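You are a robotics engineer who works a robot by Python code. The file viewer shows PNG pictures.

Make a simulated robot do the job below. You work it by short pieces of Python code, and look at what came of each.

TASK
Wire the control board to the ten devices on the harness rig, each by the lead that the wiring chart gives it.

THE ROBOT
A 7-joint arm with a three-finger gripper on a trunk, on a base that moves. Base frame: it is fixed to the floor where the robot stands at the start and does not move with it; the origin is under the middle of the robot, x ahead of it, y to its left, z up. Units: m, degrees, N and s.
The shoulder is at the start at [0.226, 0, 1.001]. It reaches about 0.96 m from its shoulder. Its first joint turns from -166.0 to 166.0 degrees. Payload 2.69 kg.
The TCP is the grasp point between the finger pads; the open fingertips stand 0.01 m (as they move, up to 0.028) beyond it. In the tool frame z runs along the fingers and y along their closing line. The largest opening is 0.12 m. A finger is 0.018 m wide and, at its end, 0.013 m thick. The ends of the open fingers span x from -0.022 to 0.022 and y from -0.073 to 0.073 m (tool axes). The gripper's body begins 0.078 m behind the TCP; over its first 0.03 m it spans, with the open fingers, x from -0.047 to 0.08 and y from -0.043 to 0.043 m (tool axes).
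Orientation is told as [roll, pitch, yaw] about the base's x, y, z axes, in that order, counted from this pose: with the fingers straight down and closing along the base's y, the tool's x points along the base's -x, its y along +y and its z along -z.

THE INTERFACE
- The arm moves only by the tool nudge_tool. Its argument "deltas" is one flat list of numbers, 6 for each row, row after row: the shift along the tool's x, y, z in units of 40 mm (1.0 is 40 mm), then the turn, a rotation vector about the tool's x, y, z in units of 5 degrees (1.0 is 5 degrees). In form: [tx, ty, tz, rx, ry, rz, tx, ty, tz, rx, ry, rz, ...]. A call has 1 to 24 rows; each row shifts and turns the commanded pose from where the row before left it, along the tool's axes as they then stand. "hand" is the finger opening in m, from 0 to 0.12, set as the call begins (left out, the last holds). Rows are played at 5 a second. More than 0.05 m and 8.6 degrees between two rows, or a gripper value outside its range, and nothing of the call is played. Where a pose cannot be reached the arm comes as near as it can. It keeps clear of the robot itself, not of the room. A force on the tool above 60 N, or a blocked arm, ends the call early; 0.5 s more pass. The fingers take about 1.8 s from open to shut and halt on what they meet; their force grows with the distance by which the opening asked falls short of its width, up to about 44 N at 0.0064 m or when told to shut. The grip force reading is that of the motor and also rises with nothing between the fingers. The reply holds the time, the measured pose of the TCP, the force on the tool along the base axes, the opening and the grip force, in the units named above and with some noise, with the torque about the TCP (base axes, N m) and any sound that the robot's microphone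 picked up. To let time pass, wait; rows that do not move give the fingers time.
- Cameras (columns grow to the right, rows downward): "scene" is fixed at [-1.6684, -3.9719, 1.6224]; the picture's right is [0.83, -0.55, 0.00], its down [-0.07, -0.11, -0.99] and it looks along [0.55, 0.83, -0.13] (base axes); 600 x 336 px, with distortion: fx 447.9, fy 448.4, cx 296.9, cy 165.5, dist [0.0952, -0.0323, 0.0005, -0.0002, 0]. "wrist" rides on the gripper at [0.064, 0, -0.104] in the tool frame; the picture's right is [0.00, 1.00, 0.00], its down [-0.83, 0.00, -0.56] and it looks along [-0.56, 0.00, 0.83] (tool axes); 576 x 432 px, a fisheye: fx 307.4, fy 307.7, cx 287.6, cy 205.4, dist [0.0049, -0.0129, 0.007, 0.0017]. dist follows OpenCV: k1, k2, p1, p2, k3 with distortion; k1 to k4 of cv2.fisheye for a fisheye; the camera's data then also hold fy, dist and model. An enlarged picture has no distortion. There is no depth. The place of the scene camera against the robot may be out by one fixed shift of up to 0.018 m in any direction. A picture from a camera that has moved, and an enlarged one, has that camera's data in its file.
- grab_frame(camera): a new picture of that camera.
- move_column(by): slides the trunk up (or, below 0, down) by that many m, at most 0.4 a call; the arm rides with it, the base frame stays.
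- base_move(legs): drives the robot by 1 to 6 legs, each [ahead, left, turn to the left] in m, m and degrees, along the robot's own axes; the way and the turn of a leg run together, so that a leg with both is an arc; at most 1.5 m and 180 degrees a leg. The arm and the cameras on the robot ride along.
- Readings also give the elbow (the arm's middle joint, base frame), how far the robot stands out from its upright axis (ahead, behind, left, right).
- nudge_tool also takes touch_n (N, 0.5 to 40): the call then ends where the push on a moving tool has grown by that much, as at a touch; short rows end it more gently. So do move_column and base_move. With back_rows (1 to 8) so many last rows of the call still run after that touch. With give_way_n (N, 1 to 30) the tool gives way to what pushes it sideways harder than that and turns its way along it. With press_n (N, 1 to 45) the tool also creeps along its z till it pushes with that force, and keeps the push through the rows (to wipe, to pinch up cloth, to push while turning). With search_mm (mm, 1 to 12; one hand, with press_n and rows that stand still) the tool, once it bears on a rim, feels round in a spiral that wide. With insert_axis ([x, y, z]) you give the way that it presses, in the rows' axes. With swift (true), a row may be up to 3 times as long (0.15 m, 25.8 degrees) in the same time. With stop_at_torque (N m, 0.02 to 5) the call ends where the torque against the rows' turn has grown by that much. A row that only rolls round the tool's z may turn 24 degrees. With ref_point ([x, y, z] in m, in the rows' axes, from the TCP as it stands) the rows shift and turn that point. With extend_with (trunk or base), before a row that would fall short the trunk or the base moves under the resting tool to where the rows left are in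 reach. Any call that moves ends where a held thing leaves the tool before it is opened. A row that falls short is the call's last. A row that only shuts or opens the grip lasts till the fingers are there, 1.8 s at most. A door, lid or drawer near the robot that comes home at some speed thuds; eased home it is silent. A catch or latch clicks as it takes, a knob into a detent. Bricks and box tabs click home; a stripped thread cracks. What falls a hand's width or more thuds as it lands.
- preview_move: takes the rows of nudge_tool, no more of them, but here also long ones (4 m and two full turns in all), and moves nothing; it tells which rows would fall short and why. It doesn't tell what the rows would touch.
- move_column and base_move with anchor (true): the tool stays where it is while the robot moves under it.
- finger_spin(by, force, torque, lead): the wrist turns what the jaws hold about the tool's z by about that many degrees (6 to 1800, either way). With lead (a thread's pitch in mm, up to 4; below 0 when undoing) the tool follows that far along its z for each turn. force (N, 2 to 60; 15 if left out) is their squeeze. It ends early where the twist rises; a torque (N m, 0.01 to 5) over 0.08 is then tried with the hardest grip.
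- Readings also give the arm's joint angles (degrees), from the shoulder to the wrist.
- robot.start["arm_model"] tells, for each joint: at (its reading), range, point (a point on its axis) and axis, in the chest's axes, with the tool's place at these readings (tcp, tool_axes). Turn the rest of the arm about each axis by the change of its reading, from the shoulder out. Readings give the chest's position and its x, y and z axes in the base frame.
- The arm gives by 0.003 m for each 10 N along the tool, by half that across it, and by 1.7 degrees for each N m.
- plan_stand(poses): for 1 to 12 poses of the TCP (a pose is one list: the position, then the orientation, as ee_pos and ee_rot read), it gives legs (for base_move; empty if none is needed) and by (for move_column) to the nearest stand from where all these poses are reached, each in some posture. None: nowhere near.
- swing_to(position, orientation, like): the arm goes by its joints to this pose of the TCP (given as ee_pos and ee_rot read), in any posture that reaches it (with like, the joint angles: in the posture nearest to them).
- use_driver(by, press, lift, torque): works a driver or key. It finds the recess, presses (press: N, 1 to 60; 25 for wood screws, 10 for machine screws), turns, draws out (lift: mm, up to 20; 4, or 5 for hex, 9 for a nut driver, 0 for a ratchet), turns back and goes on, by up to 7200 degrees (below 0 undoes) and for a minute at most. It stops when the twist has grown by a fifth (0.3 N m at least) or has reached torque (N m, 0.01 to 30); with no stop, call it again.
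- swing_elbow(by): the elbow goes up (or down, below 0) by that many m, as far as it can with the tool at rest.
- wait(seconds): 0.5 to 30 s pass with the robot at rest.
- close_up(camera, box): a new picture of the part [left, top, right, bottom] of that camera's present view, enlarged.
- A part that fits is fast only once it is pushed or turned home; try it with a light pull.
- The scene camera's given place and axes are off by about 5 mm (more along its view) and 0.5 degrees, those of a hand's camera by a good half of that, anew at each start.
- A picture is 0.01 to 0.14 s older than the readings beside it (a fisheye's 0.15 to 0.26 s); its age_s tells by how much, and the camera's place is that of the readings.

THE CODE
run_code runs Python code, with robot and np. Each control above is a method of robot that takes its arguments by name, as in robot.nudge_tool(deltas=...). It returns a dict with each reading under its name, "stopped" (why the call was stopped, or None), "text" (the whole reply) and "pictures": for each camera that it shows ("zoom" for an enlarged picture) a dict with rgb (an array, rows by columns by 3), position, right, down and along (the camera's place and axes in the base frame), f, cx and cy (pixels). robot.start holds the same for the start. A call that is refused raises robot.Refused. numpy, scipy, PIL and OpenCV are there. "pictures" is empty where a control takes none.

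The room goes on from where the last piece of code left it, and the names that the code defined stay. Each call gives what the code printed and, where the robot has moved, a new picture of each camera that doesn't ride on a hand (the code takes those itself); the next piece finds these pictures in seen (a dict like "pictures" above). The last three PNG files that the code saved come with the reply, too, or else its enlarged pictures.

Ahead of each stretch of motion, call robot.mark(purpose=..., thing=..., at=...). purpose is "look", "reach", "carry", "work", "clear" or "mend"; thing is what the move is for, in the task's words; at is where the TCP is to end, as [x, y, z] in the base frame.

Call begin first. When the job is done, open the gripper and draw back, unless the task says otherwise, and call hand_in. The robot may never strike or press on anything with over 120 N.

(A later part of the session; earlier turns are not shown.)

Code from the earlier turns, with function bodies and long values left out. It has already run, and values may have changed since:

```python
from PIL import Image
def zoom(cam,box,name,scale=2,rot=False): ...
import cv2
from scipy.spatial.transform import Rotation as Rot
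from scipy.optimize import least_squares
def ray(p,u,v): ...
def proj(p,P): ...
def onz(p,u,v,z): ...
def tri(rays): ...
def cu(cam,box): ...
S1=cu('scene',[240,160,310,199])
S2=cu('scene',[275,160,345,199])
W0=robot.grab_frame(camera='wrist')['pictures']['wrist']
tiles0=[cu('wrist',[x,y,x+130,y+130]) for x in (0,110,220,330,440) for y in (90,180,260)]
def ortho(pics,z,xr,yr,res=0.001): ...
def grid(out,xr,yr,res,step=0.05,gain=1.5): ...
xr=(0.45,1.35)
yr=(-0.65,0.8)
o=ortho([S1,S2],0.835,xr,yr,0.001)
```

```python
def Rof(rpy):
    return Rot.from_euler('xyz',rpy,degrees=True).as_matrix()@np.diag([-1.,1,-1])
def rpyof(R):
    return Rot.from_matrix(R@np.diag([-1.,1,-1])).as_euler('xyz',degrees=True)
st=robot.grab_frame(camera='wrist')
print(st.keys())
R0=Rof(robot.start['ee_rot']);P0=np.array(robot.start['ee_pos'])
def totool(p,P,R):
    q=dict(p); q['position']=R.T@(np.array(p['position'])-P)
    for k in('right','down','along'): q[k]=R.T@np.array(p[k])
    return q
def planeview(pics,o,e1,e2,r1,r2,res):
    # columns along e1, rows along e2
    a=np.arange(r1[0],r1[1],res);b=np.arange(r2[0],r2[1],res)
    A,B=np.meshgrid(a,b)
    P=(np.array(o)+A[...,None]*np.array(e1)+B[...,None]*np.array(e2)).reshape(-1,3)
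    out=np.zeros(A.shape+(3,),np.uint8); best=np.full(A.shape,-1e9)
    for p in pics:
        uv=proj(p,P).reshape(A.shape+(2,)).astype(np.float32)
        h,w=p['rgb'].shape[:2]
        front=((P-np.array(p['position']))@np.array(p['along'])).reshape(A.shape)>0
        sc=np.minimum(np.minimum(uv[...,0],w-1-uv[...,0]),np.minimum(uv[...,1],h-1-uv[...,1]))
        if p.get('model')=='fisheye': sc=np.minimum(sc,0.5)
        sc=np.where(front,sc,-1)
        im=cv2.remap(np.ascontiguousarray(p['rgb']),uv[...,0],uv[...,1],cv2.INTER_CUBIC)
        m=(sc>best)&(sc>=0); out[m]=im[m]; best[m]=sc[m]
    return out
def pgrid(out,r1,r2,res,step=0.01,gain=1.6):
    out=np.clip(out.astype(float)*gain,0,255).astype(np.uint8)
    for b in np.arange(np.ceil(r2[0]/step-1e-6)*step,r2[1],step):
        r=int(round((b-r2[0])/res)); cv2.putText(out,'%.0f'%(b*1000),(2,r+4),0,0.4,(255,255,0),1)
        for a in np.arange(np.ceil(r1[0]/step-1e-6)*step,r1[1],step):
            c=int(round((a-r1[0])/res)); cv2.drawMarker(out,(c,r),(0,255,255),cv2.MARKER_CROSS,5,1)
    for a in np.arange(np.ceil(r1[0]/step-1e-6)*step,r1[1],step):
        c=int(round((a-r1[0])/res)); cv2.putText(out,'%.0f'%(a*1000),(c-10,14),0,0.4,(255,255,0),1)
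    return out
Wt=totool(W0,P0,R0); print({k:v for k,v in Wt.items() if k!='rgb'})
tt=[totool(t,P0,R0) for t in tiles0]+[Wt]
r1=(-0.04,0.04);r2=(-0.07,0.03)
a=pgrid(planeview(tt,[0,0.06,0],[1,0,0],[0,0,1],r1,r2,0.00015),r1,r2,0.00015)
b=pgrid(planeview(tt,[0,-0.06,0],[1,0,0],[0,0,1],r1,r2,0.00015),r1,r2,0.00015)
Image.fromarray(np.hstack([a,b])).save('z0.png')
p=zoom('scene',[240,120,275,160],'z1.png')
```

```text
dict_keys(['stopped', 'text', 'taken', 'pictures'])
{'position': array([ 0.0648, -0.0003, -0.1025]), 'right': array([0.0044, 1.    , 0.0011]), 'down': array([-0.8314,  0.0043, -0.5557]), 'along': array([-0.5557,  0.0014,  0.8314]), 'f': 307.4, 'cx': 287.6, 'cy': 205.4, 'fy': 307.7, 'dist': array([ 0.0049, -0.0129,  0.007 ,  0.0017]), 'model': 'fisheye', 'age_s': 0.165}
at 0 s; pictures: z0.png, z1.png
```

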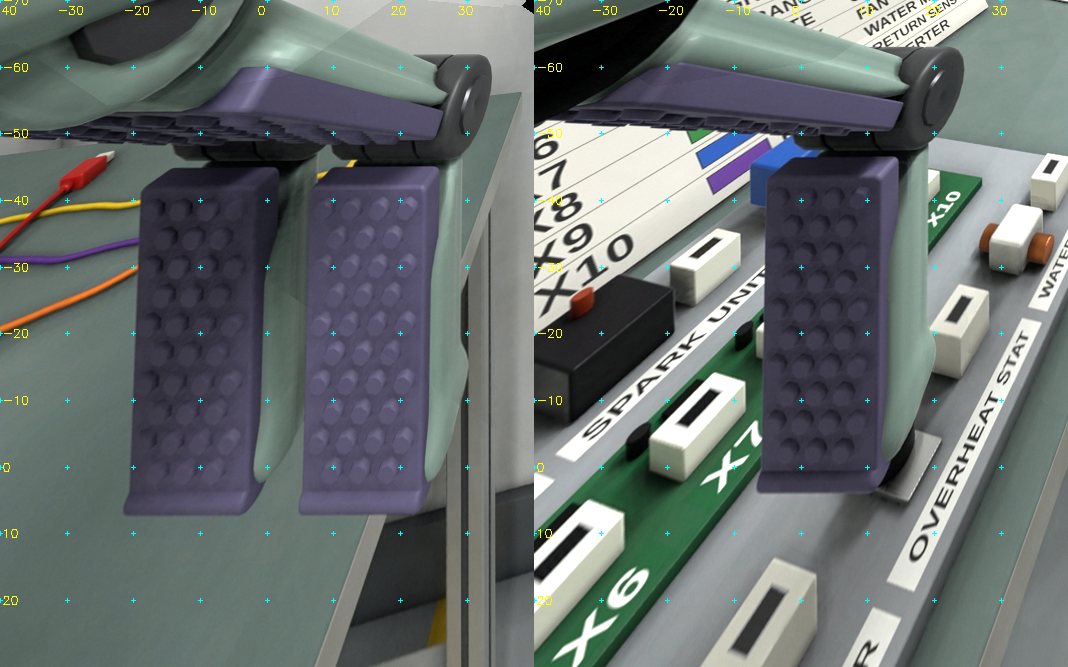

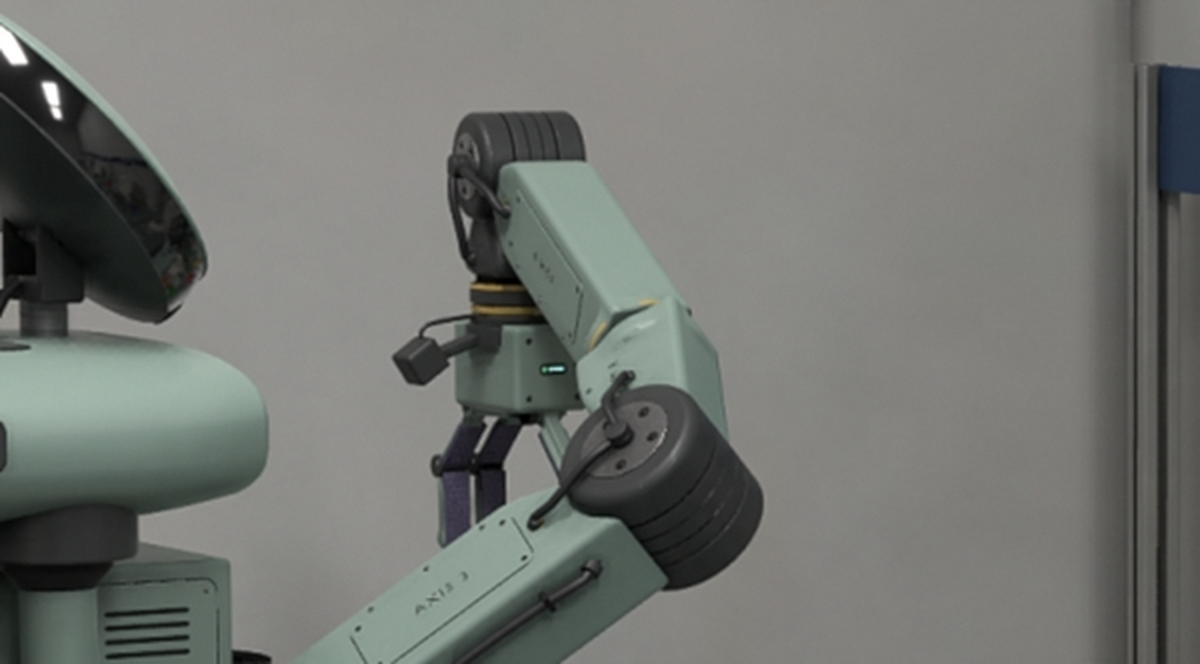

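```python
import time
AM=robot.start['arm_model']
JA=np.array(AM['at']);JR=np.array(AM['range']);JP=np.array(AM['point']);JX=np.array(AM['axis']);JX/=np.linalg.norm(JX,axis=1)[:,None]
TCP0=np.array(AM['tcp']);TR0=Rot.from_matrix(np.array(AM['tool_axes']).T).as_matrix()
def rodr(ax,a):
    K=np.array([[0,-ax[2],ax[1]],[ax[2],0,-ax[0]],[-ax[1],ax[0],0]]);return np.eye(3)+np.sin(a)*K+(1-np.cos(a))*K@K
def fk(q):
    R=np.eye(3);t=np.zeros(3);pts=[];axs=[]
    for i in range(7):
        pts.append(R@JP[i]+t);axs.append(R@JX[i])
        Ri=rodr(JX[i],np.radians(q[i]-JA[i]));ti=JP[i]-Ri@JP[i]
        t=R@ti+t;R=R@Ri
    return R@TCP0+t,R@TR0,np.array(pts),np.array(axs)
print(fk(np.zeros(7)))
def cu_at(P,half=40,pic=None):
    # enlarged wrist picture round the base point P
    if pic is None: pic=robot.grab_frame(camera='wrist')['pictures']['wrist']
    u,v=proj(pic,P)[0]
    u=np.clip(u,half,576-half);v=np.clip(v,half,432-half)
    return cu('wrist',[u-half,v-half,u+half,v+half])
AZ=np.radians(-9.2)
EX=np.array([np.cos(AZ),np.sin(AZ),0]);EY=np.array([-np.sin(AZ),np.cos(AZ),0]);EZ=np.array([0,0,1.])
def find_sock(pics,P,win=0.011,res=0.0001,dbg=None):
    o=planeview(pics,P,EY,EX,(-win,win),(-win,win),res)
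    g=cv2.GaussianBlur(o.astype(np.float32).mean(2),(0,0),1.5)
    hi=np.percentile(g,80);lo=np.percentile(g,3)
    m=(g<(hi+lo)/2).astype(np.uint8)
    n,lab,stt,cen=cv2.connectedComponentsWithStats(m)
    best=None
    for i in range(1,n):
        x,y,w,h,a=stt[i]
        if x==0 or y==0 or x+w==m.shape[1] or y+h==m.shape[0]: continue
        if 0.009<w*res<0.018 and 0.005<h*res<0.013 and a>0.8*w*h:
            best=(cen[i],w*res,h*res,a*res*res)
    if dbg is not None: dbg.append(o)
    if best is None: return None
    c=best[0]*res-win
    return np.array(P)+c[0]*EY+c[1]*EX,best[1:]
g0={'X1':(612,486),'X2':(660,492),'X3':(706,500),'X4':(753,507),'X5':(799,514),'X6':(846,521),'X7':(893,529),
 'pump':(652,368),'gas':(761,385),'fan':(870,402),'spark':(979,419),'press':(612,606),'flow':(721,624),'return':(830,641),'over':(939,658),'water':(1048,675)}
OBS=[]
SOCK={}
dbg=[]
for k,(c,r) in g0.items():
    P=np.array([1.35-r*0.001,0.8-c*0.001,0.86]); o=np.array(W0['position']); P=o+(P-o)*(o[2]-0.905)/(o[2]-0.86)
    z=cu_at(P,25,W0)
    f=find_sock([z],P,dbg=dbg)
    print(k,f)
    if f: SOCK[k]=f[0]; OBS.append(dict(view=0,name=k,ray=(o,(f[0]-o)/np.linalg.norm(f[0]-o))))
Image.fromarray(np.vstack([np.hstack(dbg[:8]),np.hstack(dbg[8:])])).resize((1200,300)).save('z0.png')
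print(z['f'],z['position'],W0['position'])
```

```text
(array([ 0.1   , -0.0001, -0.9553]), array([[-1.    ,  0.0002,  0.0001],
       [ 0.0002,  1.    ,  0.0001],
       [-0.0001,  0.0001, -1.    ]]), array([[ 0.1   ,  0.    ,  0.1   ],
       [ 0.1   ,  0.    ,  0.    ],
       [ 0.1   , -0.    , -0.108 ],
       [ 0.1353, -0.0001, -0.3599],
       [ 0.0999, -0.    , -0.4751],
       [ 0.1   , -0.    , -0.7199],
       [ 0.1   , -0.0001, -0.7899]]), array([[ 0.    ,  0.    , -1.    ],
       [-0.    , -1.    ,  0.    ],
       [ 0.    , -0.    , -1.    ],
       [-0.0001, -1.    ,  0.    ],
       [ 0.    ,  0.    , -1.    ],
       [-0.0002, -1.    , -0.0001],
       [ 0.0001,  0.0001, -1.    ]]))
X1 (array([0.823 , 0.1837, 0.905 ]), (np.float64(0.0125), np.float64(0.0083), np.float64(0.00010090000000000001)))
X2 (array([0.8164, 0.1425, 0.905 ]), (np.float64(0.0125), np.float64(0.0082), np.float64(0.00010094)))
X3 (array([0.8098, 0.1013, 0.905 ]), (np.float64(0.0125), np.float64(0.0083), np.float64(0.00010116000000000001)))
X4 (array([0.8032, 0.06  , 0.905 ]), (np.float64(0.0125), np.float64(0.0082), np.float64(0.00010119000000000001)))
X5 (array([0.7966, 0.0186, 0.905 ]), (np.float64(0.0125), np.float64(0.0082), np.float64(0.00010105)))
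X6 (array([ 0.79  , -0.0228,  0.905 ]), (np.float64(0.0125), np.float64(0.0083), np.float64(0.00010101000000000001)))
X7 (array([ 0.7834, -0.0643,  0.905 ]), (np.float64(0.0126), np.float64(0.0082), np.float64(0.00010154000000000001)))
pump (array([0.9259, 0.1495, 0.905 ]), (np.float64(0.0125), np.float64(0.008400000000000001), np.float64(0.00010168000000000002)))
gas (array([0.9107, 0.0533, 0.905 ]), (np.float64(0.0126), np.float64(0.008400000000000001), np.float64(0.00010191000000000002)))
fan (array([ 0.8953, -0.0431,  0.905 ]), (np.float64(0.0126), np.float64(0.008400000000000001), np.float64(0.00010249000000000002)))
spark (array([ 0.8801, -0.14  ,  0.905 ]), (np.float64(0.012700000000000001), np.float64(0.0085), np.float64(0.00010318000000000001)))
press (array([0.7147, 0.1846, 0.905 ]), (np.float64(0.0126), np.float64(0.008400000000000001), np.float64(0.00010259)))
flow (array([0.6991, 0.0883, 0.905 ]), (np.float64(0.012700000000000001), np.float64(0.008400000000000001), np.float64(0.00010334000000000001)))
return (array([ 0.6834, -0.0082,  0.905 ]), (np.float64(0.012700000000000001), np.float64(0.0083), np.float64(0.00010347)))
over (array([ 0.6677, -0.1052,  0.905 ]), (np.float64(0.012700000000000001), np.float64(0.0083), np.float64(0.00010359)))
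water (array([ 0.6519, -0.2023,  0.905 ]), (np.float64(0.0126), np.float64(0.0082), np.float64(0.00010278000000000002)))
1742.2 [0.487  0.1554 1.2502] [0.487  0.1554 1.2502]
at 0 s; pictures: z0.png
```

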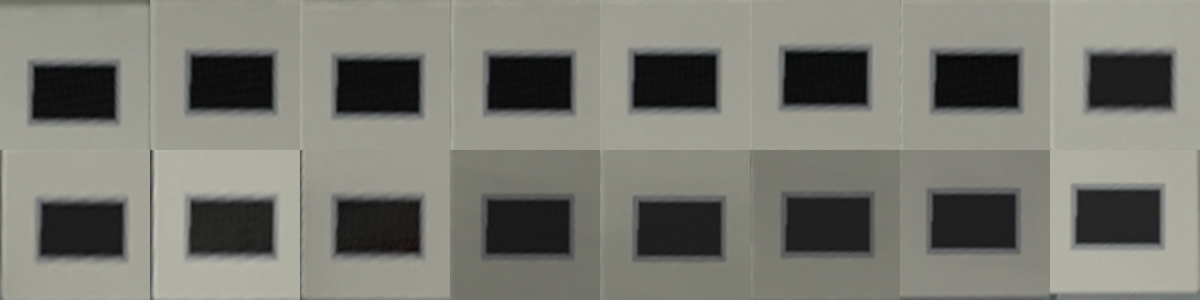

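```python
def look(P,e1,e2,r1,r2,res,half=45,step=0.01,gain=1.5):
    z=cu_at(np.array(P)+np.mean(r1)*np.array(e1)+np.mean(r2)*np.array(e2),half)
    return pgrid(planeview([z],P,e1,e2,r1,r2,res),r1,r2,res,step,gain)
a=look(SOCK['X3'],-EY,-EX,(-0.03,0.03),(-0.03,0.04),0.00015,35)
b=look(SOCK['pump'],-EY,-EX,(-0.08,0.08),(-0.03,0.04),0.00015,55)
Image.fromarray(np.hstack([a,b])).save('z0.png')
a=look(SOCK['X3']-0.0105*EX,-EY,-EZ,(-0.03,0.03),(-0.04,0.04),0.00015,35)
b=look(SOCK['pump']-0.0105*EX,-EY,-EZ,(-0.08,0.08),(-0.04,0.04),0.00015,55)
Image.fromarray(np.hstack([a,b])).save('z1.png')
a=look([0.80,0.31,0.885],-EY,-EX,(-0.04,0.04),(-0.04,0.04),0.00015,35)
b=look([1.035,-0.065,0.885],-EY,-EX,(-0.04,0.06),(-0.06,0.02),0.00015,35)
Image.fromarray(np.hstack([a,b])).save('z2.png')
```

```text
at 0 s; pictures: z0.png, z1.png, z2.png
```

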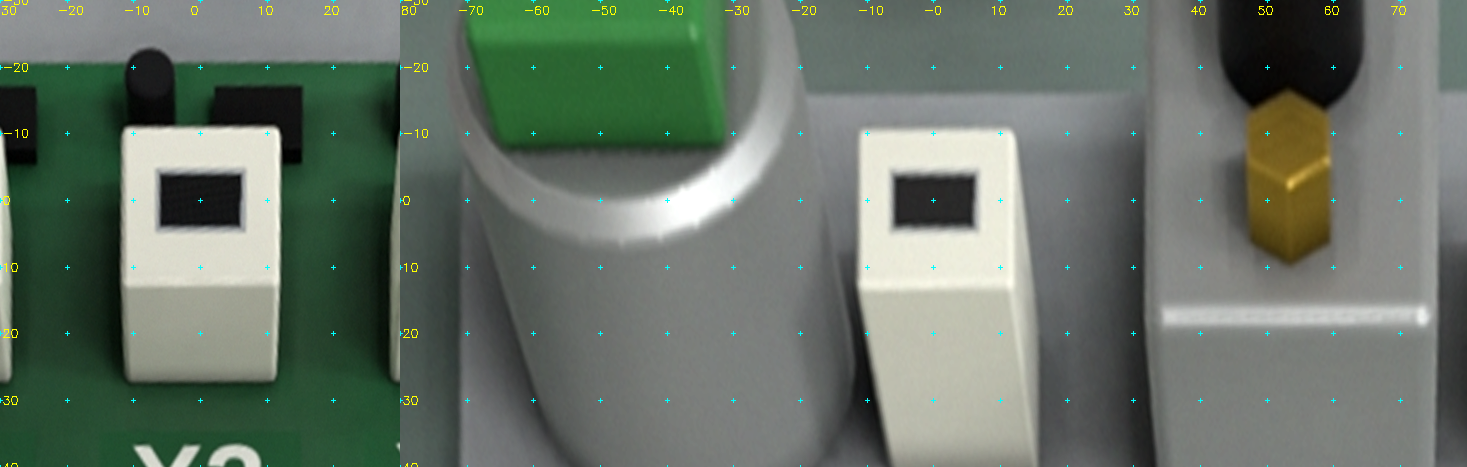

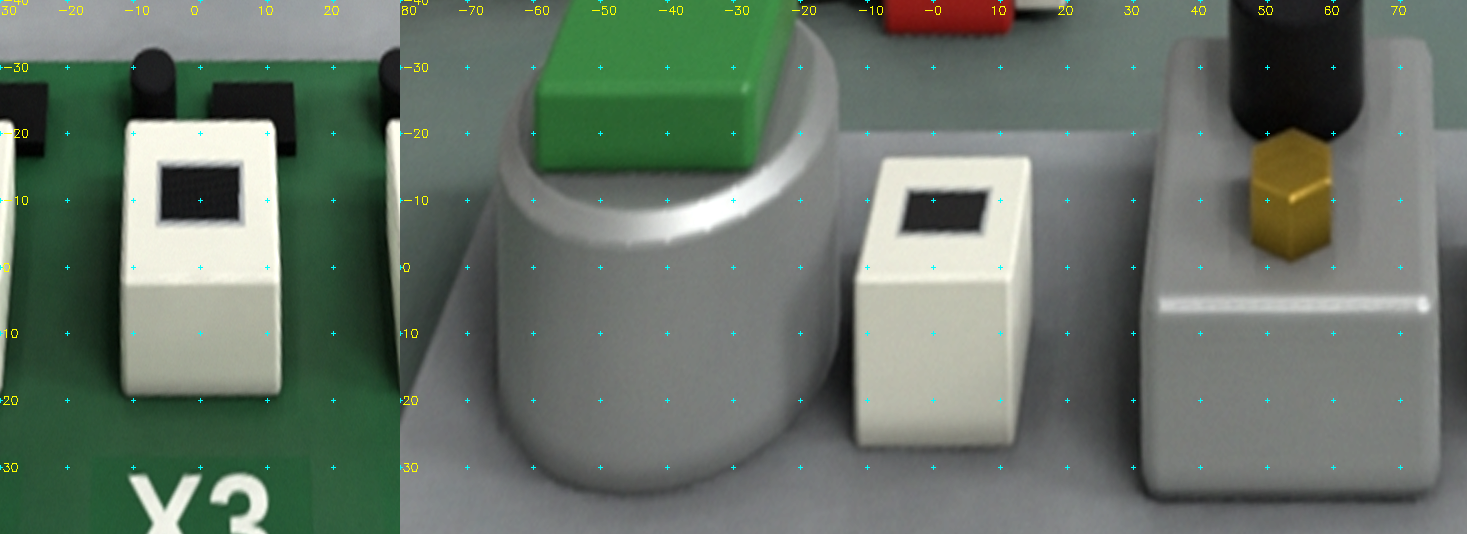

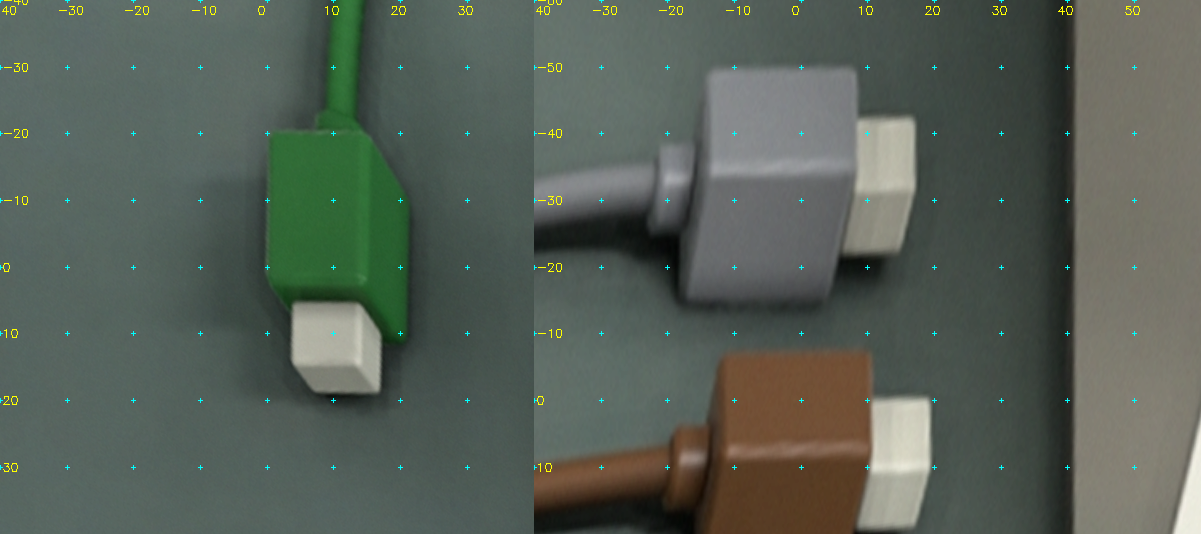

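```python
def dirv(az): return np.array([np.cos(np.radians(az)),np.sin(np.radians(az)),0.])
def Rpick(az,th):
    a=dirv(az);t=np.radians(th)
    z=np.sin(t)*a-np.cos(t)*EZ; x=np.cos(t)*a+np.sin(t)*EZ
    return np.stack([x,np.cross(z,x),z],1)
def Rins(th): return Rpick(np.degrees(AZ)+180,th-90)
def chest_of(base,h=1.0011):
    Rb=Rot.from_euler('z',base[2],degrees=True).as_matrix()
    return np.array([base[0],base[1],h])+Rb@np.array([0.126,0,0]),Rb
def ik(P,R,q0,base,h=1.0011,it=60):
    c,Rb=chest_of(base,h);Pl=Rb.T@(P-c);Rl=Rb.T@R;q=np.array(q0,float)
    for _ in range(it):
        p,r,pts,axs=fk(q)
        e=np.r_[Pl-p,0.3*Rot.from_matrix(Rl@r.T).as_rotvec()]
        if np.linalg.norm(e)<1e-4:break
        J=np.vstack([np.cross(axs,p-pts).T,0.3*axs.T])
        free=np.ones(7)
        for _2 in range(3):
            Jf=J*free;dq=Jf.T@np.linalg.solve(Jf@Jf.T+1e-4*np.eye(6),e)
            dq=np.degrees(dq);dq*=min(1,15/max(1e-9,np.abs(dq).max()))
            bad=((q+dq<JR[:,0])&(q<=JR[:,0]+1e-6))|((q+dq>JR[:,1])&(q>=JR[:,1]-1e-6))
            if not bad.any():break
            free[bad]=0
        q=np.clip(q+dq,JR[:,0],JR[:,1])
    return q,np.linalg.norm(e),Rb@pts[3]+c
def interp(P0,R0,P1,R1,n):
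    rv=Rot.from_matrix(R1@R0.T).as_rotvec()
    return [(P0+(P1-P0)*s,Rot.from_rotvec(rv*s).as_matrix()@R0) for s in np.linspace(0,1,n+1)[1:]]
def simpath(poses,q0,base,P,R,h=1.0011):
    q=q0
    for nm,P1,R1 in poses:
        worst=0
        for p,r in interp(P,R,np.array(P1),R1,15):
            q,e,el=ik(p,r,q,base,h);worst=max(worst,e)
        print('  ',nm,np.round(q),'err %.3f worst %.3f'%(e,worst),'elbow',np.round(el,2));P,R=np.array(P1),R1
    return q
for base in [(0.22,-0.08,0),(0.24,0.1,0),(0.26,0.3,-9)]:
    print(base)
    c,Rb=chest_of(base);p,r,_,_=fk(JA)
    simpath([('brownR',(1.03,-0.05,0.90),Rpick(-92,40)),('pump',(0.90,0.155,0.93),Rins(40)),('brownL',(1.10,0.31,0.90),Rpick(85,40)),('X3',(0.785,0.105,0.93),Rins(40))],JA,base,Rb@p+c,Rb@r)
    simpath([('brownL',(1.10,0.31,0.90),Rpick(85,40)),('pump',(0.90,0.155,0.93),Rins(40)),('brownR',(1.03,-0.05,0.90),Rpick(-92,40)),('X3',(0.785,0.105,0.93),Rins(40))],JA,base,Rb@p+c,Rb@r)
p=zoom('scene',[160,100,290,200],'z1.png')
```

```text
(0.22, -0.08, 0)
   brownR [  24.  109. -101.  102.  -90.  115. -172.] err 0.184 worst 0.184 elbow [ 0.77 -0.19  1.11]
   pump [  20.   99.  -81.  126. -125.  111.  -74.] err 0.000 worst 0.158 elbow [ 0.79 -0.17  1.06]
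   brownL [  -4.   80.  -47.   47. -101.   83.  -42.] err 0.000 worst 0.000 elbow [ 0.8  -0.03  0.96]
   X3 [  24.  107.  -77.  146. -109.  115.  -55.] err 0.000 worst 0.000 elbow [ 0.77 -0.19  1.12]
   brownL [  3.  97. -89.  47. -58.  66. -46.] err 0.000 worst 0.000 elbow [ 0.8  -0.06  1.04]
   pump [  22.  124.  -94.  126. -110.   88.  -63.] err 0.000 worst 0.000 elbow [ 0.74 -0.16  1.2 ]
   brownR [  24.  109. -101.  102.  -90.  115. -172.] err 0.184 worst 0.184 elbow [ 0.77 -0.19  1.11]
   X3 [  27.  124.  -81.  146. -102.   99.  -50.] err 0.000 worst 0.146 elbow [ 0.72 -0.18  1.21]
(0.24, 0.1, 0)
   brownR [  66.  124.  -99.  102.  -81.  100. -172.] err 0.362 worst 0.362 elbow [ 0.64 -0.2   1.12]
   pump [  62.  123.  -81.  145. -115.   77.  -73.] err 0.000 worst 0.338 elbow [ 0.64 -0.15  1.2 ]
   brownL [ 30.  92. -80.  71. -63.  71. -46.] err 0.000 worst 0.000 elbow [ 0.8  -0.05  1.02]
   X3 [ 76. 124. -63. 147. -92.  77. -85.] err 0.084 worst 0.084 elbow [ 0.57 -0.17  1.22]
   brownL [ 30.  96. -85.  71. -58.  68. -48.] err 0.000 worst 0.000 elbow [ 0.79 -0.05  1.04]
   pump [  62.  124.  -81.  145. -115.   75.  -72.] err 0.000 worst 0.000 elbow [ 0.64 -0.14  1.21]
   brownR [  66.  109.  -86.  102.  -93.  115. -172.] err 0.361 worst 0.361 elbow [ 0.63 -0.16  1.2 ]
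   X3 [ 76. 124. -63. 147. -92.  77. -85.] err 0.084 worst 0.334 elbow [ 0.57 -0.17  1.22]
(0.26, 0.3, -9)
   brownR [  77.  110.  -93.  105.  -96.  101. -172.] err 0.438 worst 0.459 elbow [ 0.56 -0.03  1.19]
   pump [  86.  103.  -75.  147. -117.   67. -107.] err 0.006 worst 0.220 elbow [ 0.48 -0.09  1.09]
   brownL [ 37.  90. -78.  74. -60.  80. -57.] err 0.000 worst 0.000 elbow [0.76 0.03 1.01]
   X3 [ 111.   92.  -64.  147.  -92.   65. -140.] err 0.060 worst 0.060 elbow [ 0.33 -0.06  1.03]
   brownL [ 38.  94. -82.  74. -55.  77. -59.] err 0.000 worst 0.000 elbow [0.75 0.03 1.03]
   pump [  88.  110.  -76.  147. -116.   61. -103.] err 0.006 worst 0.006 elbow [ 0.48 -0.07  1.13]
   brownR [  31.  124. -147.  112. -122.   72. -172.] err 0.239 worst 0.239 elbow [0.74 0.08 1.18]
   X3 [ 112.   93.  -64.  147.  -91.   64. -140.] err 0.060 worst 0.219 elbow [ 0.33 -0.06  1.03]
at 0 s; pictures: z1.png
```

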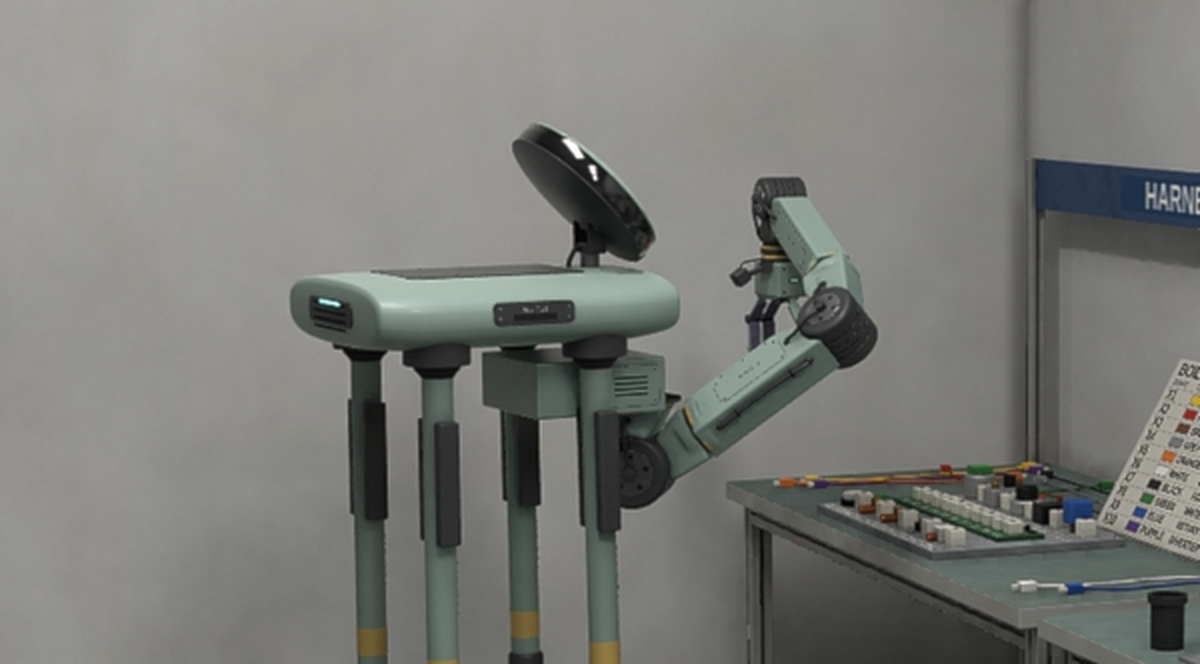

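```python
def Rz(a): c,s=np.cos(a),np.sin(a);return np.array([[c,-s,0],[s,c,0],[0,0,1]])
def Ry(a): c,s=np.cos(a),np.sin(a);return np.array([[c,0,s],[0,1,0],[-s,0,c]])
U0=np.array([0.0353,0,-0.36]);F0=np.array([-0.0353,0,-0.36]);LU=np.linalg.norm(U0);DEL=np.arctan2(0.0353,0.36)
def zyz(M):
    b=np.arccos(np.clip(M[2,2],-1,1));a=np.arctan2(M[1,2],M[0,2]);c=np.arctan2(M[2,1],-M[2,0])
    w=lambda x:(x+np.pi)%(2*np.pi)-np.pi
    return [np.degrees([-a,-b,-c]),np.degrees([w(-a+np.pi),b,w(-c+np.pi)])]
def ik_all(P,R,base,h=1.0011,psis=np.arange(-180,180,5)):
    c,Rb=chest_of(base,h);W=Rb.T@(np.array(P)-0.2354*R[:,2]-c)-np.array([0.1,0,0]);Rl=Rb.T@R
    d=np.linalg.norm(W);out=[]
    if d>2*LU-1e-4:return out
    q4=2*np.arccos(d/2/LU)+2*DEL
    w0=U0+Ry(-q4)@F0
    def fr(w,u):
        a=w/np.linalg.norm(w);b=u-a*(a@u);b/=np.linalg.norm(b);return np.stack([a,b,np.cross(a,b)],1)
    B0=fr(w0,U0);n=W/d;up=EZ-n*n[2];up/=np.linalg.norm(up);left=np.cross(up,n)
    for ps in psis:
        R3=fr(W,np.cos(np.radians(ps))*up+np.sin(np.radians(ps))*left)@B0.T
        s=zyz(R3)[1]
        M=(R3@Ry(-q4)).T@Rl@np.diag([-1.,1,-1])
        el=Rb@(R3@U0+np.array([0.1,0,0]))+c
        for br,w in zip('BA',zyz(M)):
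            q=np.r_[s,np.degrees(q4),w]
            out.append((ps,br,q,np.min(np.minimum(q-JR[:,0],JR[:,1]-q)),el))
    return out
o=ik_all(P0,R0,(0,0,0));print(sorted(o,key=lambda t:np.abs(t[2]-JA).max())[0])
for h in (1.03,):
  for side,ps in(('R',np.arange(-110,1,5)),('L',np.arange(0,111,5))):
    for br in 'AB':
        print(side,br,'az:',' '.join('%4d'%a for a in range(0,360,20)))
        for d in (0.3,0.4,0.5,0.6,0.65,0.7):
            row=[]
            for az in range(0,360,20):
                R=Rpick(az,40);P=np.array([0.226+d,0,1.085])+0.2354*R[:,2]
                m=[t[3] for t in ik_all(P,R,(0,0,0),h,ps) if t[1]==br and t[4][2]>1.0]
                row.append('%4d'%max(m) if m and max(m)>0 else '   .')
            print('  d=%.2f'%d,' '.join(row))
```

```text
(np.int64(-85), 'A', array([ 36.3161, 121.4696, -53.3115,  98.0258, -49.4044, 115.463 , -98.0353]), np.float64(-0.46304434448090603), array([ 0.4813, -0.1525,  1.207 ]))
R A az:    0   20   40   60   80  100  120  140  160  180  200  220  240  260  280  300  320  340
  d=0.30    5    5    5    5    5    5    5    5    5    5    5    5    .    5    5    5    5    5
  d=0.40   23   23   23   23   23   23   23   23   21   13    8    4    .    5    8   14   21   23
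  d=0.50   37   37   37   37   37   37   32   25   18   10    6    .    4    6   11   18   24   30
  d=0.60   39   39   39   39   39   34   27   20   13    7    2    2    6   10   14   21   28   35
  d=0.65   39   40   40   40   37   32   24   17   10    6    .    5    8   12   17   24   31   35
  d=0.70   36   36   36   36   34   28   20   10    2    .    .    1    8   15   21   28   31   34
R B az:    0   20   40   60   80  100  120  140  160  180  200  220  240  260  280  300  320  340
  d=0.30    5    5    5    5    5    5    5    5    5    5    5    5    4    5    5    5    5    5
  d=0.40   23   23   19    1   18   23   23   23   21   13    8    4    3    5    8   14   21   23
  d=0.50   37   29    6   10   26   37   32   25   18   10    6    3    4    6   11   18   24   30
  d=0.60   33   16    5   20   35   34   27   19   13    7    5    4    6   10   14   21   28   35
  d=0.65   28    6   12   27   37   32   24   16    9    6    4    5    8   12   17   24   31   37
  d=0.70   16    4   21   35   34   28   18    8    1    .    .    1    8   15   21   28   35   34
L A az:    0   20   40   60   80  100  120  140  160  180  200  220  240  260  280  300  320  340
  d=0.30    5    5    5    5    5    5    .    5    5    5    5    5    5    5    5    5    5    5
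  d=0.40   23   23   21   14    8    5    .    4    8   13   21   23   23   23   23   23   23   23
  d=0.50   37   30   24   18   11    6    4    .    6   10   18   25   32   37   37   37   37   37
  d=0.60   39   35   28   21   14   10    6    2    2    7   13   20   27   34   39   39   39   39
  d=0.65   39   35   31   24   17   12    8    5    .    6   10   17   24   32   37   40   40   40
  d=0.70   36   34   31   28   21   15    8    1    .    .    2   10   20   28   34   36   36   36
L B az:    0   20   40   60   80  100  120  140  160  180  200  220  240  260  280  300  320  340
  d=0.30    5    5    5    5    5    5    4    5    5    5    5    5    5    5    5    5    5    5
  d=0.40   23   23   21   14    8    5    3    4    8   13   21   23   23   23   18    1   19   23
  d=0.50   37   30   24   18   11    6    4    3    6   10   18   25   32   37   26   10    6   29
  d=0.60   33   35   28   21   14   10    6    4    5    7   13   19   27   34   35   20    5   16
  d=0.65   28   37   31   24   17   12    8    5    4    6    9   16   24   32   37   27   12    6
  d=0.70   16   34   35   28   21   15    8    1    .    .    1    8   18   28   34   35   21    4
at 0 s; pictures: none, as the robot has not moved
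```

```python
LAST=dict(robot.start)
def upd(r,show=True):
    global LAST
    LAST=r
    if show:
        print('t=%.1f'%r['time_s'],'pos',r['ee_pos'],'rot',r['ee_rot'],'F',r['wrist_force'],'M',r['moment'],'gap',r['finger_gap'],'gf',r['grip_force'],'| q',np.round(r['joint angles']).astype(int).tolist(),'el',np.round(r['elbow'],2).tolist(),'h',r['chest position'][2],'| stop:',r['stopped'])
        extra=[l for l in r['text'].split('\n') if l.split(':')[0] not in('time_s','ee_pos','ee_rot','wrist_force','moment','finger_gap','grip_force','joint angles','elbow','trunk travel left (down, up)','robot x, y, heading','stands out','chest position','chest axes')]
        if extra: print('   ',extra)
    return r
def pose(): return np.array(LAST['ee_pos']),Rof(LAST['ee_rot'])
def basep(): return np.array(LAST['robot x, y, heading'])
def snap():
    return robot.grab_frame(camera='wrist')['pictures']['wrist']
def show(p,name='w.png',s=2,rot=True,gain=1.4):
    im=Image.fromarray(np.clip(p['rgb']*gain,0,255).astype(np.uint8))
    if rot: im=im.rotate(180)
    im.resize((int(im.width*s),int(im.height*s)),Image.LANCZOS).save(name)
# complete the socket guesses
for i in (8,9,10): SOCK['X%d'%i]=SOCK['X7']+(SOCK['X7']-SOCK['X1'])/6*(i-7)
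SOCK['div']=SOCK['spark']+(SOCK['spark']-SOCK['pump'])/3
VIEWS=[dict(P=P0,R=R0,pic=W0,stand=0)]
STAND=0
def observe(win=0.011,names=None,guess=None):
    pic=snap();P,R=pose();vi=len(VIEWS);VIEWS.append(dict(P=P,R=R,pic=pic,stand=STAND));got={}
    o=np.array(pic['position'])
    for k in (names or SOCK):
        S=(guess or SOCK)[k];u,v=proj(pic,S)[0]
        if not(15<u<561 and 15<v<375) or (S-o)@np.array(pic['along'])<0.05: continue
        half=float(np.clip(307*0.03/np.linalg.norm(S-o),25,70))
        try: z=cu_at(S,half,pic)
        except robot.Refused as e: continue
        f=find_sock([z],S,win=win,res=0.0001 if win<0.015 else 0.00015)
        if f: got[k]=f[0];OBS.append(dict(view=vi,name=k,ray=(o,(f[0]-o)/np.linalg.norm(f[0]-o))))
    return pic,got
robot.mark(purpose='reach',thing='brown lead',at=[0.752,0.096,1.178])
r=upd(robot.move_column(by=0.03))
r=upd(robot.base_move(legs=[[0.20,-0.06,0]]));STAND+=1
print(r['text'])
pic,got=observe(0.02)
for k in got: print(k,got[k]-SOCK[k])
show(pic)
print({k:v for k,v in totool(pic,*pose()).items() if k in('position','right','along')})
```

```text
t=1.1 pos [0.5527, 0.1569, 1.178] rot [0.1, 0.0, 0.0] F [-0.1, -0.3, 0.1] M [0.03, 0.03, 0.03] gap 0.1198 gf 0.1 | q [37, 122, -54, 98, -49, 115, -98] el [0.48, -0.15, 1.24] h 1.0308 | stop: None
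t=3.0 pos [0.7607, 0.0973, 1.1766] rot [0.1, 0.0, 0.1] F [0.1, -0.3, -0.5] M [0.0, -0.02, 0.02] gap 0.1198 gf 0.0 | q [37, 122, -54, 98, -49, 115, -98] el [0.69, -0.21, 1.24] h 1.0302 | stop: None
time_s: 3.0
ee_pos: [0.7607, 0.0973, 1.1766]
ee_rot: [0.1, 0.0, 0.1]
wrist_force: [0.1, -0.3, -0.5]
moment: [0.0, -0.02, 0.02]
finger_gap: 0.1198
grip_force: 0.0
joint angles: [36.6, 121.9, -53.6, 97.9, -49.1, 115.2, -98.4]
elbow: [0.6884, -0.2144, 1.2396]
trunk travel left (down, up): [-0.607, 0.006]
robot x, y, heading: [0.2086, -0.059, 0.1]
stands out: [0.599, 0.306, 0.306, 0.306]
chest position: [0.334, -0.0601, 1.0302]
chest axes: [[1.0, 0.0014, -0.0003], [-0.0014, 1.0, 0.0], [0.0003, 0.0, 1.0]]
X1 [ 0.0039 -0.0005  0.    ]
X2 [ 0.0037 -0.0003  0.    ]
X3 [ 0.0035 -0.0003  0.    ]
X4 [ 0.0032 -0.0001  0.    ]
X5 [0.0031 0.     0.    ]
X6 [0.0028 0.0002 0.    ]
X7 [0.0026 0.0004 0.    ]
pump [ 0.0038 -0.0006  0.    ]
gas [ 0.0032 -0.0002  0.    ]
fan [0.0027 0.0001 0.    ]
spark [0.0017 0.0002 0.    ]
press [ 0.0037 -0.0003  0.    ]
flow [ 0.0033 -0.      0.    ]
return [0.003  0.0003 0.    ]
over [0.0025 0.0007 0.    ]
water [0.0021 0.0012 0.    ]
X8 [0.0024 0.0005 0.    ]
X9 [0.0021 0.0004 0.    ]
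X10 [0.0019 0.0004 0.    ]
div [0.0015 0.0008 0.    ]
{'position': array([ 0.064 , -0.0007, -0.1031]), 'right': array([ 0.0035,  1.    , -0.0008]), 'along': array([-0.5564,  0.0025,  0.8308])}
at 3 s; pictures: scene, w.png
```

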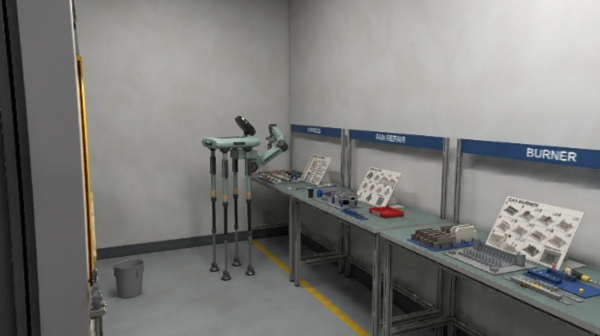

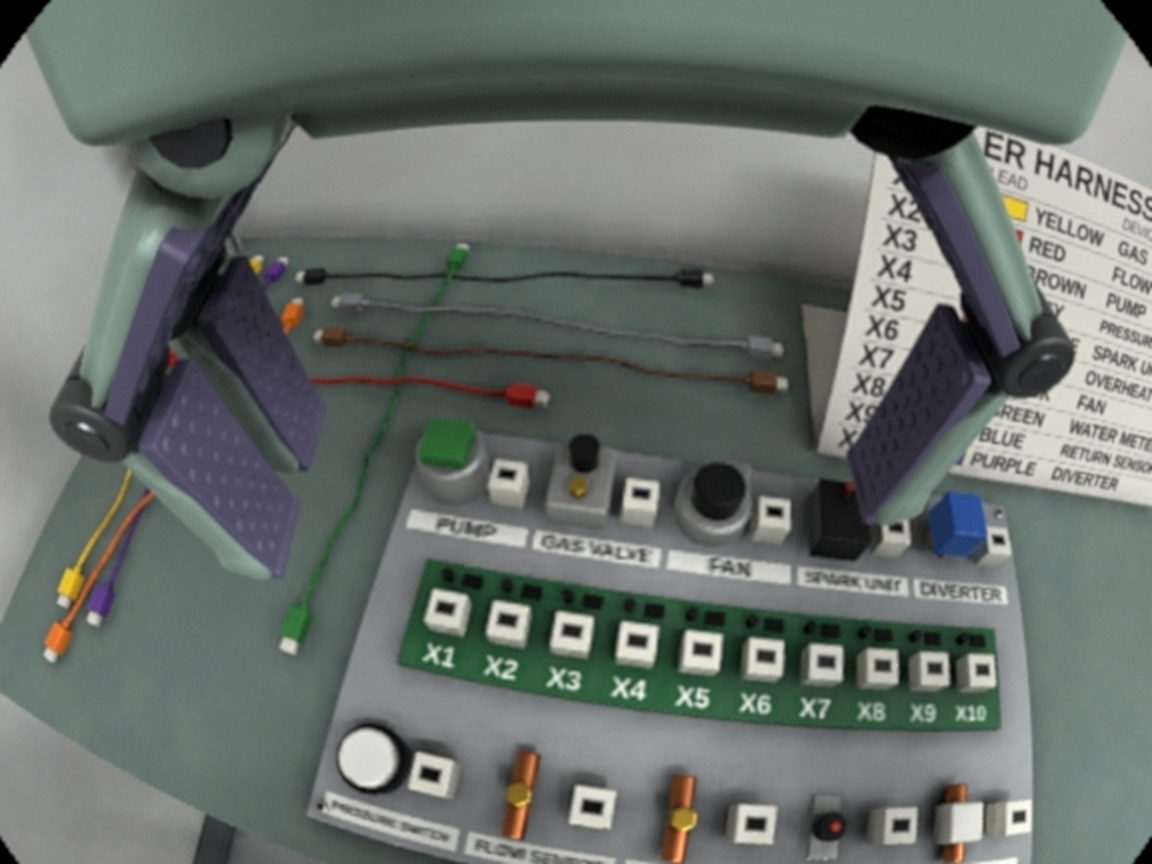

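```python
W1=pic
tiles1=[cu('wrist',[x,y,x+110,y+110]) for x in (0,93,186,279,372,466) for y in (10,105,200,260)]
for k in got: SOCK[k]=got[k].copy()
CORR=np.zeros(6)
def camR(p): 
    M=np.stack([p['right'],p['down'],p['along']],1);return Rot.from_matrix(M).as_matrix()
def fixcam(p,c=None):
    c=CORR if c is None else c
    if p.get('fixed'): return p
    R=camR(p);q=dict(p);q['position']=np.array(p['position'])+R@c[:3];R2=R@Rot.from_rotvec(c[3:]).as_matrix()
    q['right'],q['down'],q['along']=R2.T;q['fixed']=True;return q
NAMES=list(SOCK)
def bundle(verbose=True,sp=0.0003,sr=0.0008):
    global CORR
    nv=len(VIEWS);Rs=[camR(v['pic']) for v in VIEWS];os_=[np.array(v['pic']['position']) for v in VIEWS]
    vi=np.array([o['view'] for o in OBS]);ki=np.array([NAMES.index(o['name']) for o in OBS])
    dc=np.array([Rs[o['view']].T@o['ray'][1] for o in OBS]);Rs=np.array(Rs);os_=np.array(os_)
    def res(x,full=False):
        c=x[:6];S=np.c_[x[6:46].reshape(20,2),np.full(20,x[46])];S[:,2]+=x[47]*np.array([k[0]=='X' for k in NAMES]);dv=x[48:].reshape(nv,6)
        o=os_+Rs@c[:3]+dv[:,:3];R=Rot.from_rotvec(dv[:,3:]).as_matrix()@Rs@Rot.from_rotvec(c[3:]).as_matrix()
        d=np.einsum('nij,nj->ni',R[vi],dc);v=S[ki]-o[vi];e=np.cross(v,d)
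        if full: return S,e,dv
        return np.r_[e.ravel()/0.0001,c[:3]/0.003,c[3:]/0.006,(dv[:,:3]/sp).ravel(),(dv[:,3:]/sr).ravel()]
    x0=np.r_[CORR,np.array([SOCK[k][:2] for k in NAMES]).ravel(),0.904,0,np.zeros(nv*6)]
    s=least_squares(res,x0,loss='soft_l1',x_scale=1e-3)
    S,e,dv=res(s.x,True);CORR=s.x[:6]
    sd=np.sqrt(np.diag(np.linalg.inv(s.jac.T@s.jac)))
    if verbose:
        print('corr mm',CORR[:3]*1e3,'deg',np.degrees(CORR[3:]),'sd',sd[:3]*1e3,np.degrees(sd[3:6]),'z',s.x[46:48],sd[46],'rms mm',np.sqrt((e**2).sum(1).mean())*1e3)
        print('view dev mm/deg',np.c_[dv[:,:3]*1e3,np.degrees(dv[:,3:])].round(2)[-6:].tolist())
        print('pitch',np.linalg.norm(S[NAMES.index('X1')]-S[NAMES.index('X10')])/9)
    return {k:S[i] for i,k in enumerate(NAMES)}
SB=bundle()
xr=(0.55,1.3);yr=(-0.45,0.7)
Image.fromarray(grid(ortho([fixcam(t) for t in tiles1+[W1]],0.875,xr,yr,0.0008),xr,yr,0.0008,0.1)).save('z0.png')
a=cu_at(SOCK['div']+0.02*EY,35);b=cu_at(SOCK['spark']+0.02*EY,35)
Image.fromarray(np.hstack([a['rgb'][::-1,::-1],b['rgb'][::-1,::-1]])).save('z1.png')
```

```text
corr mm [ 0.0489 -0.0183 -0.0108] deg [-0.0206  0.372   0.031 ] sd [3.0005 3.0001 3.    ] [0.0968 0.1135 0.1183] z [ 0.8997 -0.0001] 0.0031820322464997013 rms mm 0.05852076945526296
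view dev mm/deg [[0.04, 0.01, -0.4, 0.03, -0.03, -0.03], [-0.04, -0.01, 0.4, -0.02, 0.03, 0.04]]
pitch 0.042345277092805514
at 3 s; pictures: z0.png, z1.png
```

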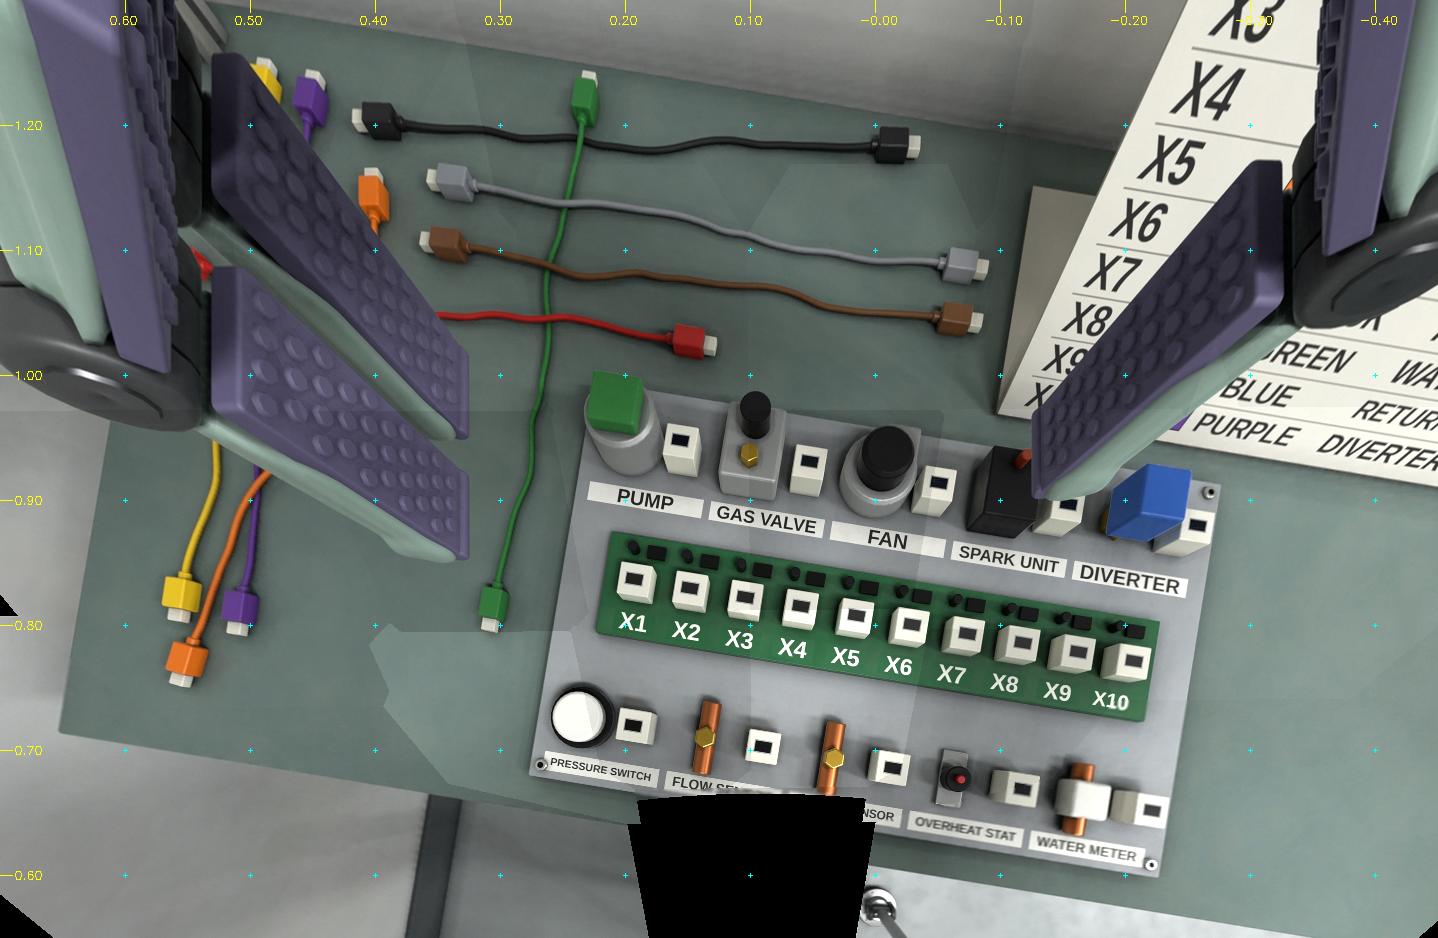

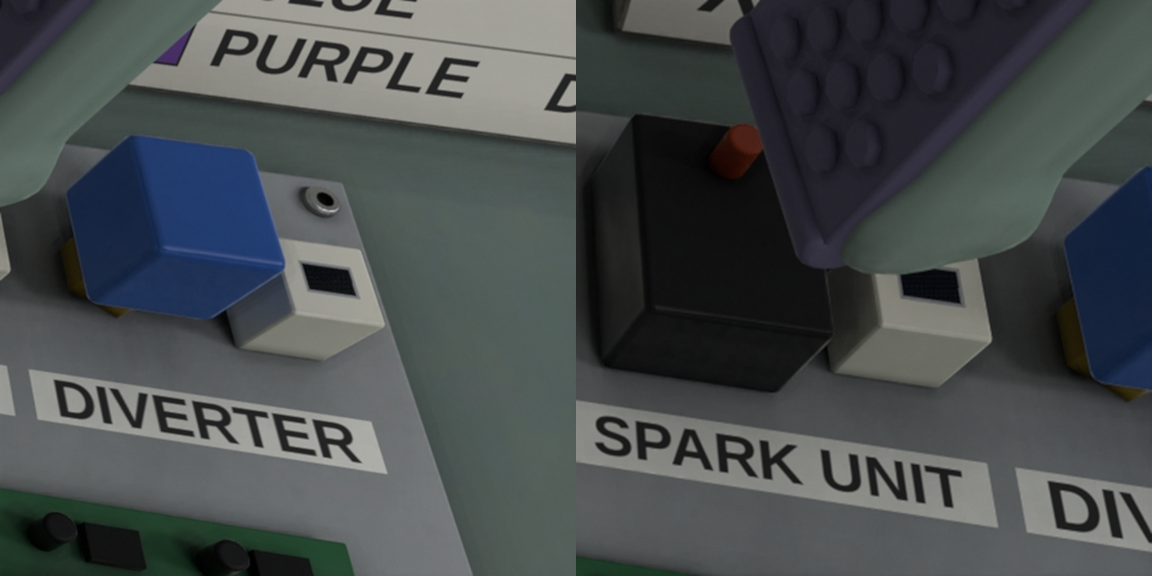

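```python
SOCK.update(SB)
def hcur(): return LAST['chest position'][2]
def bcur():
    c=np.array(LAST['chest position']);ax=np.array(LAST['chest axes'][0]);a=np.arctan2(ax[1],ax[0])
    return np.array([c[0]-0.126*np.cos(a),c[1]-0.126*np.sin(a),np.degrees(a)])
def fkw(q,base=None,h=None):
    c,Rb=chest_of(bcur() if base is None else base,hcur() if h is None else h);p,r,pts,_=fk(q);return Rb@p+c,Rb@r,pts@Rb.T+c
Rg=Rpick(-92,40);Pg=np.array([1.04,-0.05,0.90]);Ppre=Pg-0.10*Rg[:,2]+[0,0,0.03]
for nm,P in(('pre',Ppre),('grasp',Pg)):
    print(nm,P)
    for t in ik_all(P,Rg,bcur(),hcur(),np.arange(-100,101,20)):
        if t[1]=='B':print('  ',t[0],t[2].round(),round(t[3]),t[4].round(2))
qs=[t for t in ik_all(Ppre,Rg,bcur(),hcur(),[-50]) if t[1]=='B'][0][2]
q0=np.array(LAST['joint angles'])
for s in np.linspace(0,1,11):
    p,r,pts=fkw(q0+(qs-q0)*s);print(round(s,1),p,r[:,2].round(2),'wrist',pts[5].round(2),'el',pts[3].round(2))
```

```text
pre [1.0422 0.0142 1.0066]
   -100 [   7.   97.  -75.   55.   53. -134.  -58.] -19 [ 0.79 -0.07  1.09]
   -80 [   8.  107.  -93.   55.   74. -126.  -53.] -11 [ 0.78 -0.07  1.13]
   -60 [   6.  115. -111.   55.   92. -117.  -51.] -2 [ 0.77 -0.06  1.17]
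   -40 [   1.  123. -132.   55.  110. -108.  -53.] 1 [ 0.75 -0.04  1.21]
   -20 [  -8.  129. -155.   55.  126.  -99.  -58.] -8 [ 0.73 -0.    1.23]
   0 [ -20.  131. -180.   55.  143.  -93.  -64.] -33 [0.71 0.04 1.24]
   20 [-32. 129. 155.  55. 161. -89. -72.] -8 [0.7  0.09 1.23]
   40 [-41. 123. 132.  55. 179. -87. -81.] -15 [0.69 0.13 1.21]
   60 [ -46.  115.  111.   55. -163.  -89.  -90.] 1 [0.69 0.16 1.17]
   80 [ -48.  107.   93.   55. -145.  -93.  -99.] 17 [0.69 0.17 1.13]
   100 [ -47.   97.   75.   55. -128.  -99. -105.] 16 [0.7  0.18 1.09]
grasp [ 1.04 -0.05  0.9 ]
   -100 [  19.   88.  -79.   69.   53. -128.  -52.] -13 [ 0.79 -0.14  1.03]
   -80 [  20.   99.  -96.   69.   73. -118.  -46.] -3 [ 0.78 -0.15  1.09]
   -60 [  17.  110. -113.   69.   90. -107.  -44.] 8 [ 0.77 -0.13  1.14]
   -40 [  10.  120. -132.   69.  107.  -96.  -46.] 4 [ 0.76 -0.09  1.19]
   -20 [  -1.  126. -155.   69.  123.  -86.  -51.] -8 [ 0.74 -0.04  1.22]
   0 [ -15.  129. -180.   69.  141.  -77.  -58.] -33 [0.73 0.02 1.23]
   20 [-29. 126. 155.  69. 160. -72. -69.] -8 [0.71 0.07 1.22]
   40 [ -39.  120.  132.   69. -179.  -70.  -80.] -15 [0.7  0.13 1.19]
   60 [ -46.  110.  113.   69. -159.  -72.  -92.] 5 [0.69 0.16 1.14]
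   80 [ -49.   99.   96.   69. -140.  -78. -102.] 24 [0.69 0.19 1.09]
   100 [ -48.   88.   79.   69. -122.  -86. -109.] 29 [0.7  0.19 1.03]
0.0 [0.7599 0.0963 1.1772] [ 0.  0. -1.] wrist [0.76 0.1  1.41] el [ 0.69 -0.21  1.24]
0.1 [0.7444 0.2036 1.1844] [-0.25  0.39 -0.89] wrist [0.8  0.11 1.39] el [ 0.7  -0.2   1.23]
0.2 [0.7563 0.2959 1.233 ] [-0.36  0.73 -0.58] wrist [0.84 0.12 1.37] el [ 0.71 -0.18  1.23]
0.3 [0.8183 0.3589 1.2949] [-0.26  0.94 -0.21] wrist [0.88 0.14 1.34] el [ 0.72 -0.17  1.23]
0.4 [0.9272 0.3811 1.335 ] [0.06 1.   0.07] wrist [0.91 0.15 1.32] el [ 0.73 -0.15  1.22]
0.5 [1.0549 0.3579 1.328 ] [0.48 0.86 0.16] wrist [0.94 0.15 1.29] el [ 0.74 -0.13  1.22]
0.6 [1.1622 0.2946 1.2705] [0.82 0.57 0.03] wrist [0.97 0.16 1.26] el [ 0.74 -0.12  1.21]
0.7 [1.2165 0.2075 1.1806] [ 0.95  0.19 -0.25] wrist [0.99 0.16 1.24] el [ 0.75 -0.1   1.21]
0.8 [1.2047 0.1189 1.0887] [ 0.81 -0.2  -0.55] wrist [1.01 0.17 1.22] el [ 0.75 -0.08  1.2 ]
0.9 [1.1374 0.0503 1.0246] [ 0.45 -0.49 -0.75] wrist [1.03 0.17 1.2 ] el [ 0.76 -0.07  1.2 ]
1.0 [1.0422 0.0141 1.0066] [-0.02 -0.64 -0.77] wrist [1.05 0.17 1.19] el [ 0.76 -0.05  1.19]
at 3 s; pictures: none, as the robot has not moved
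```

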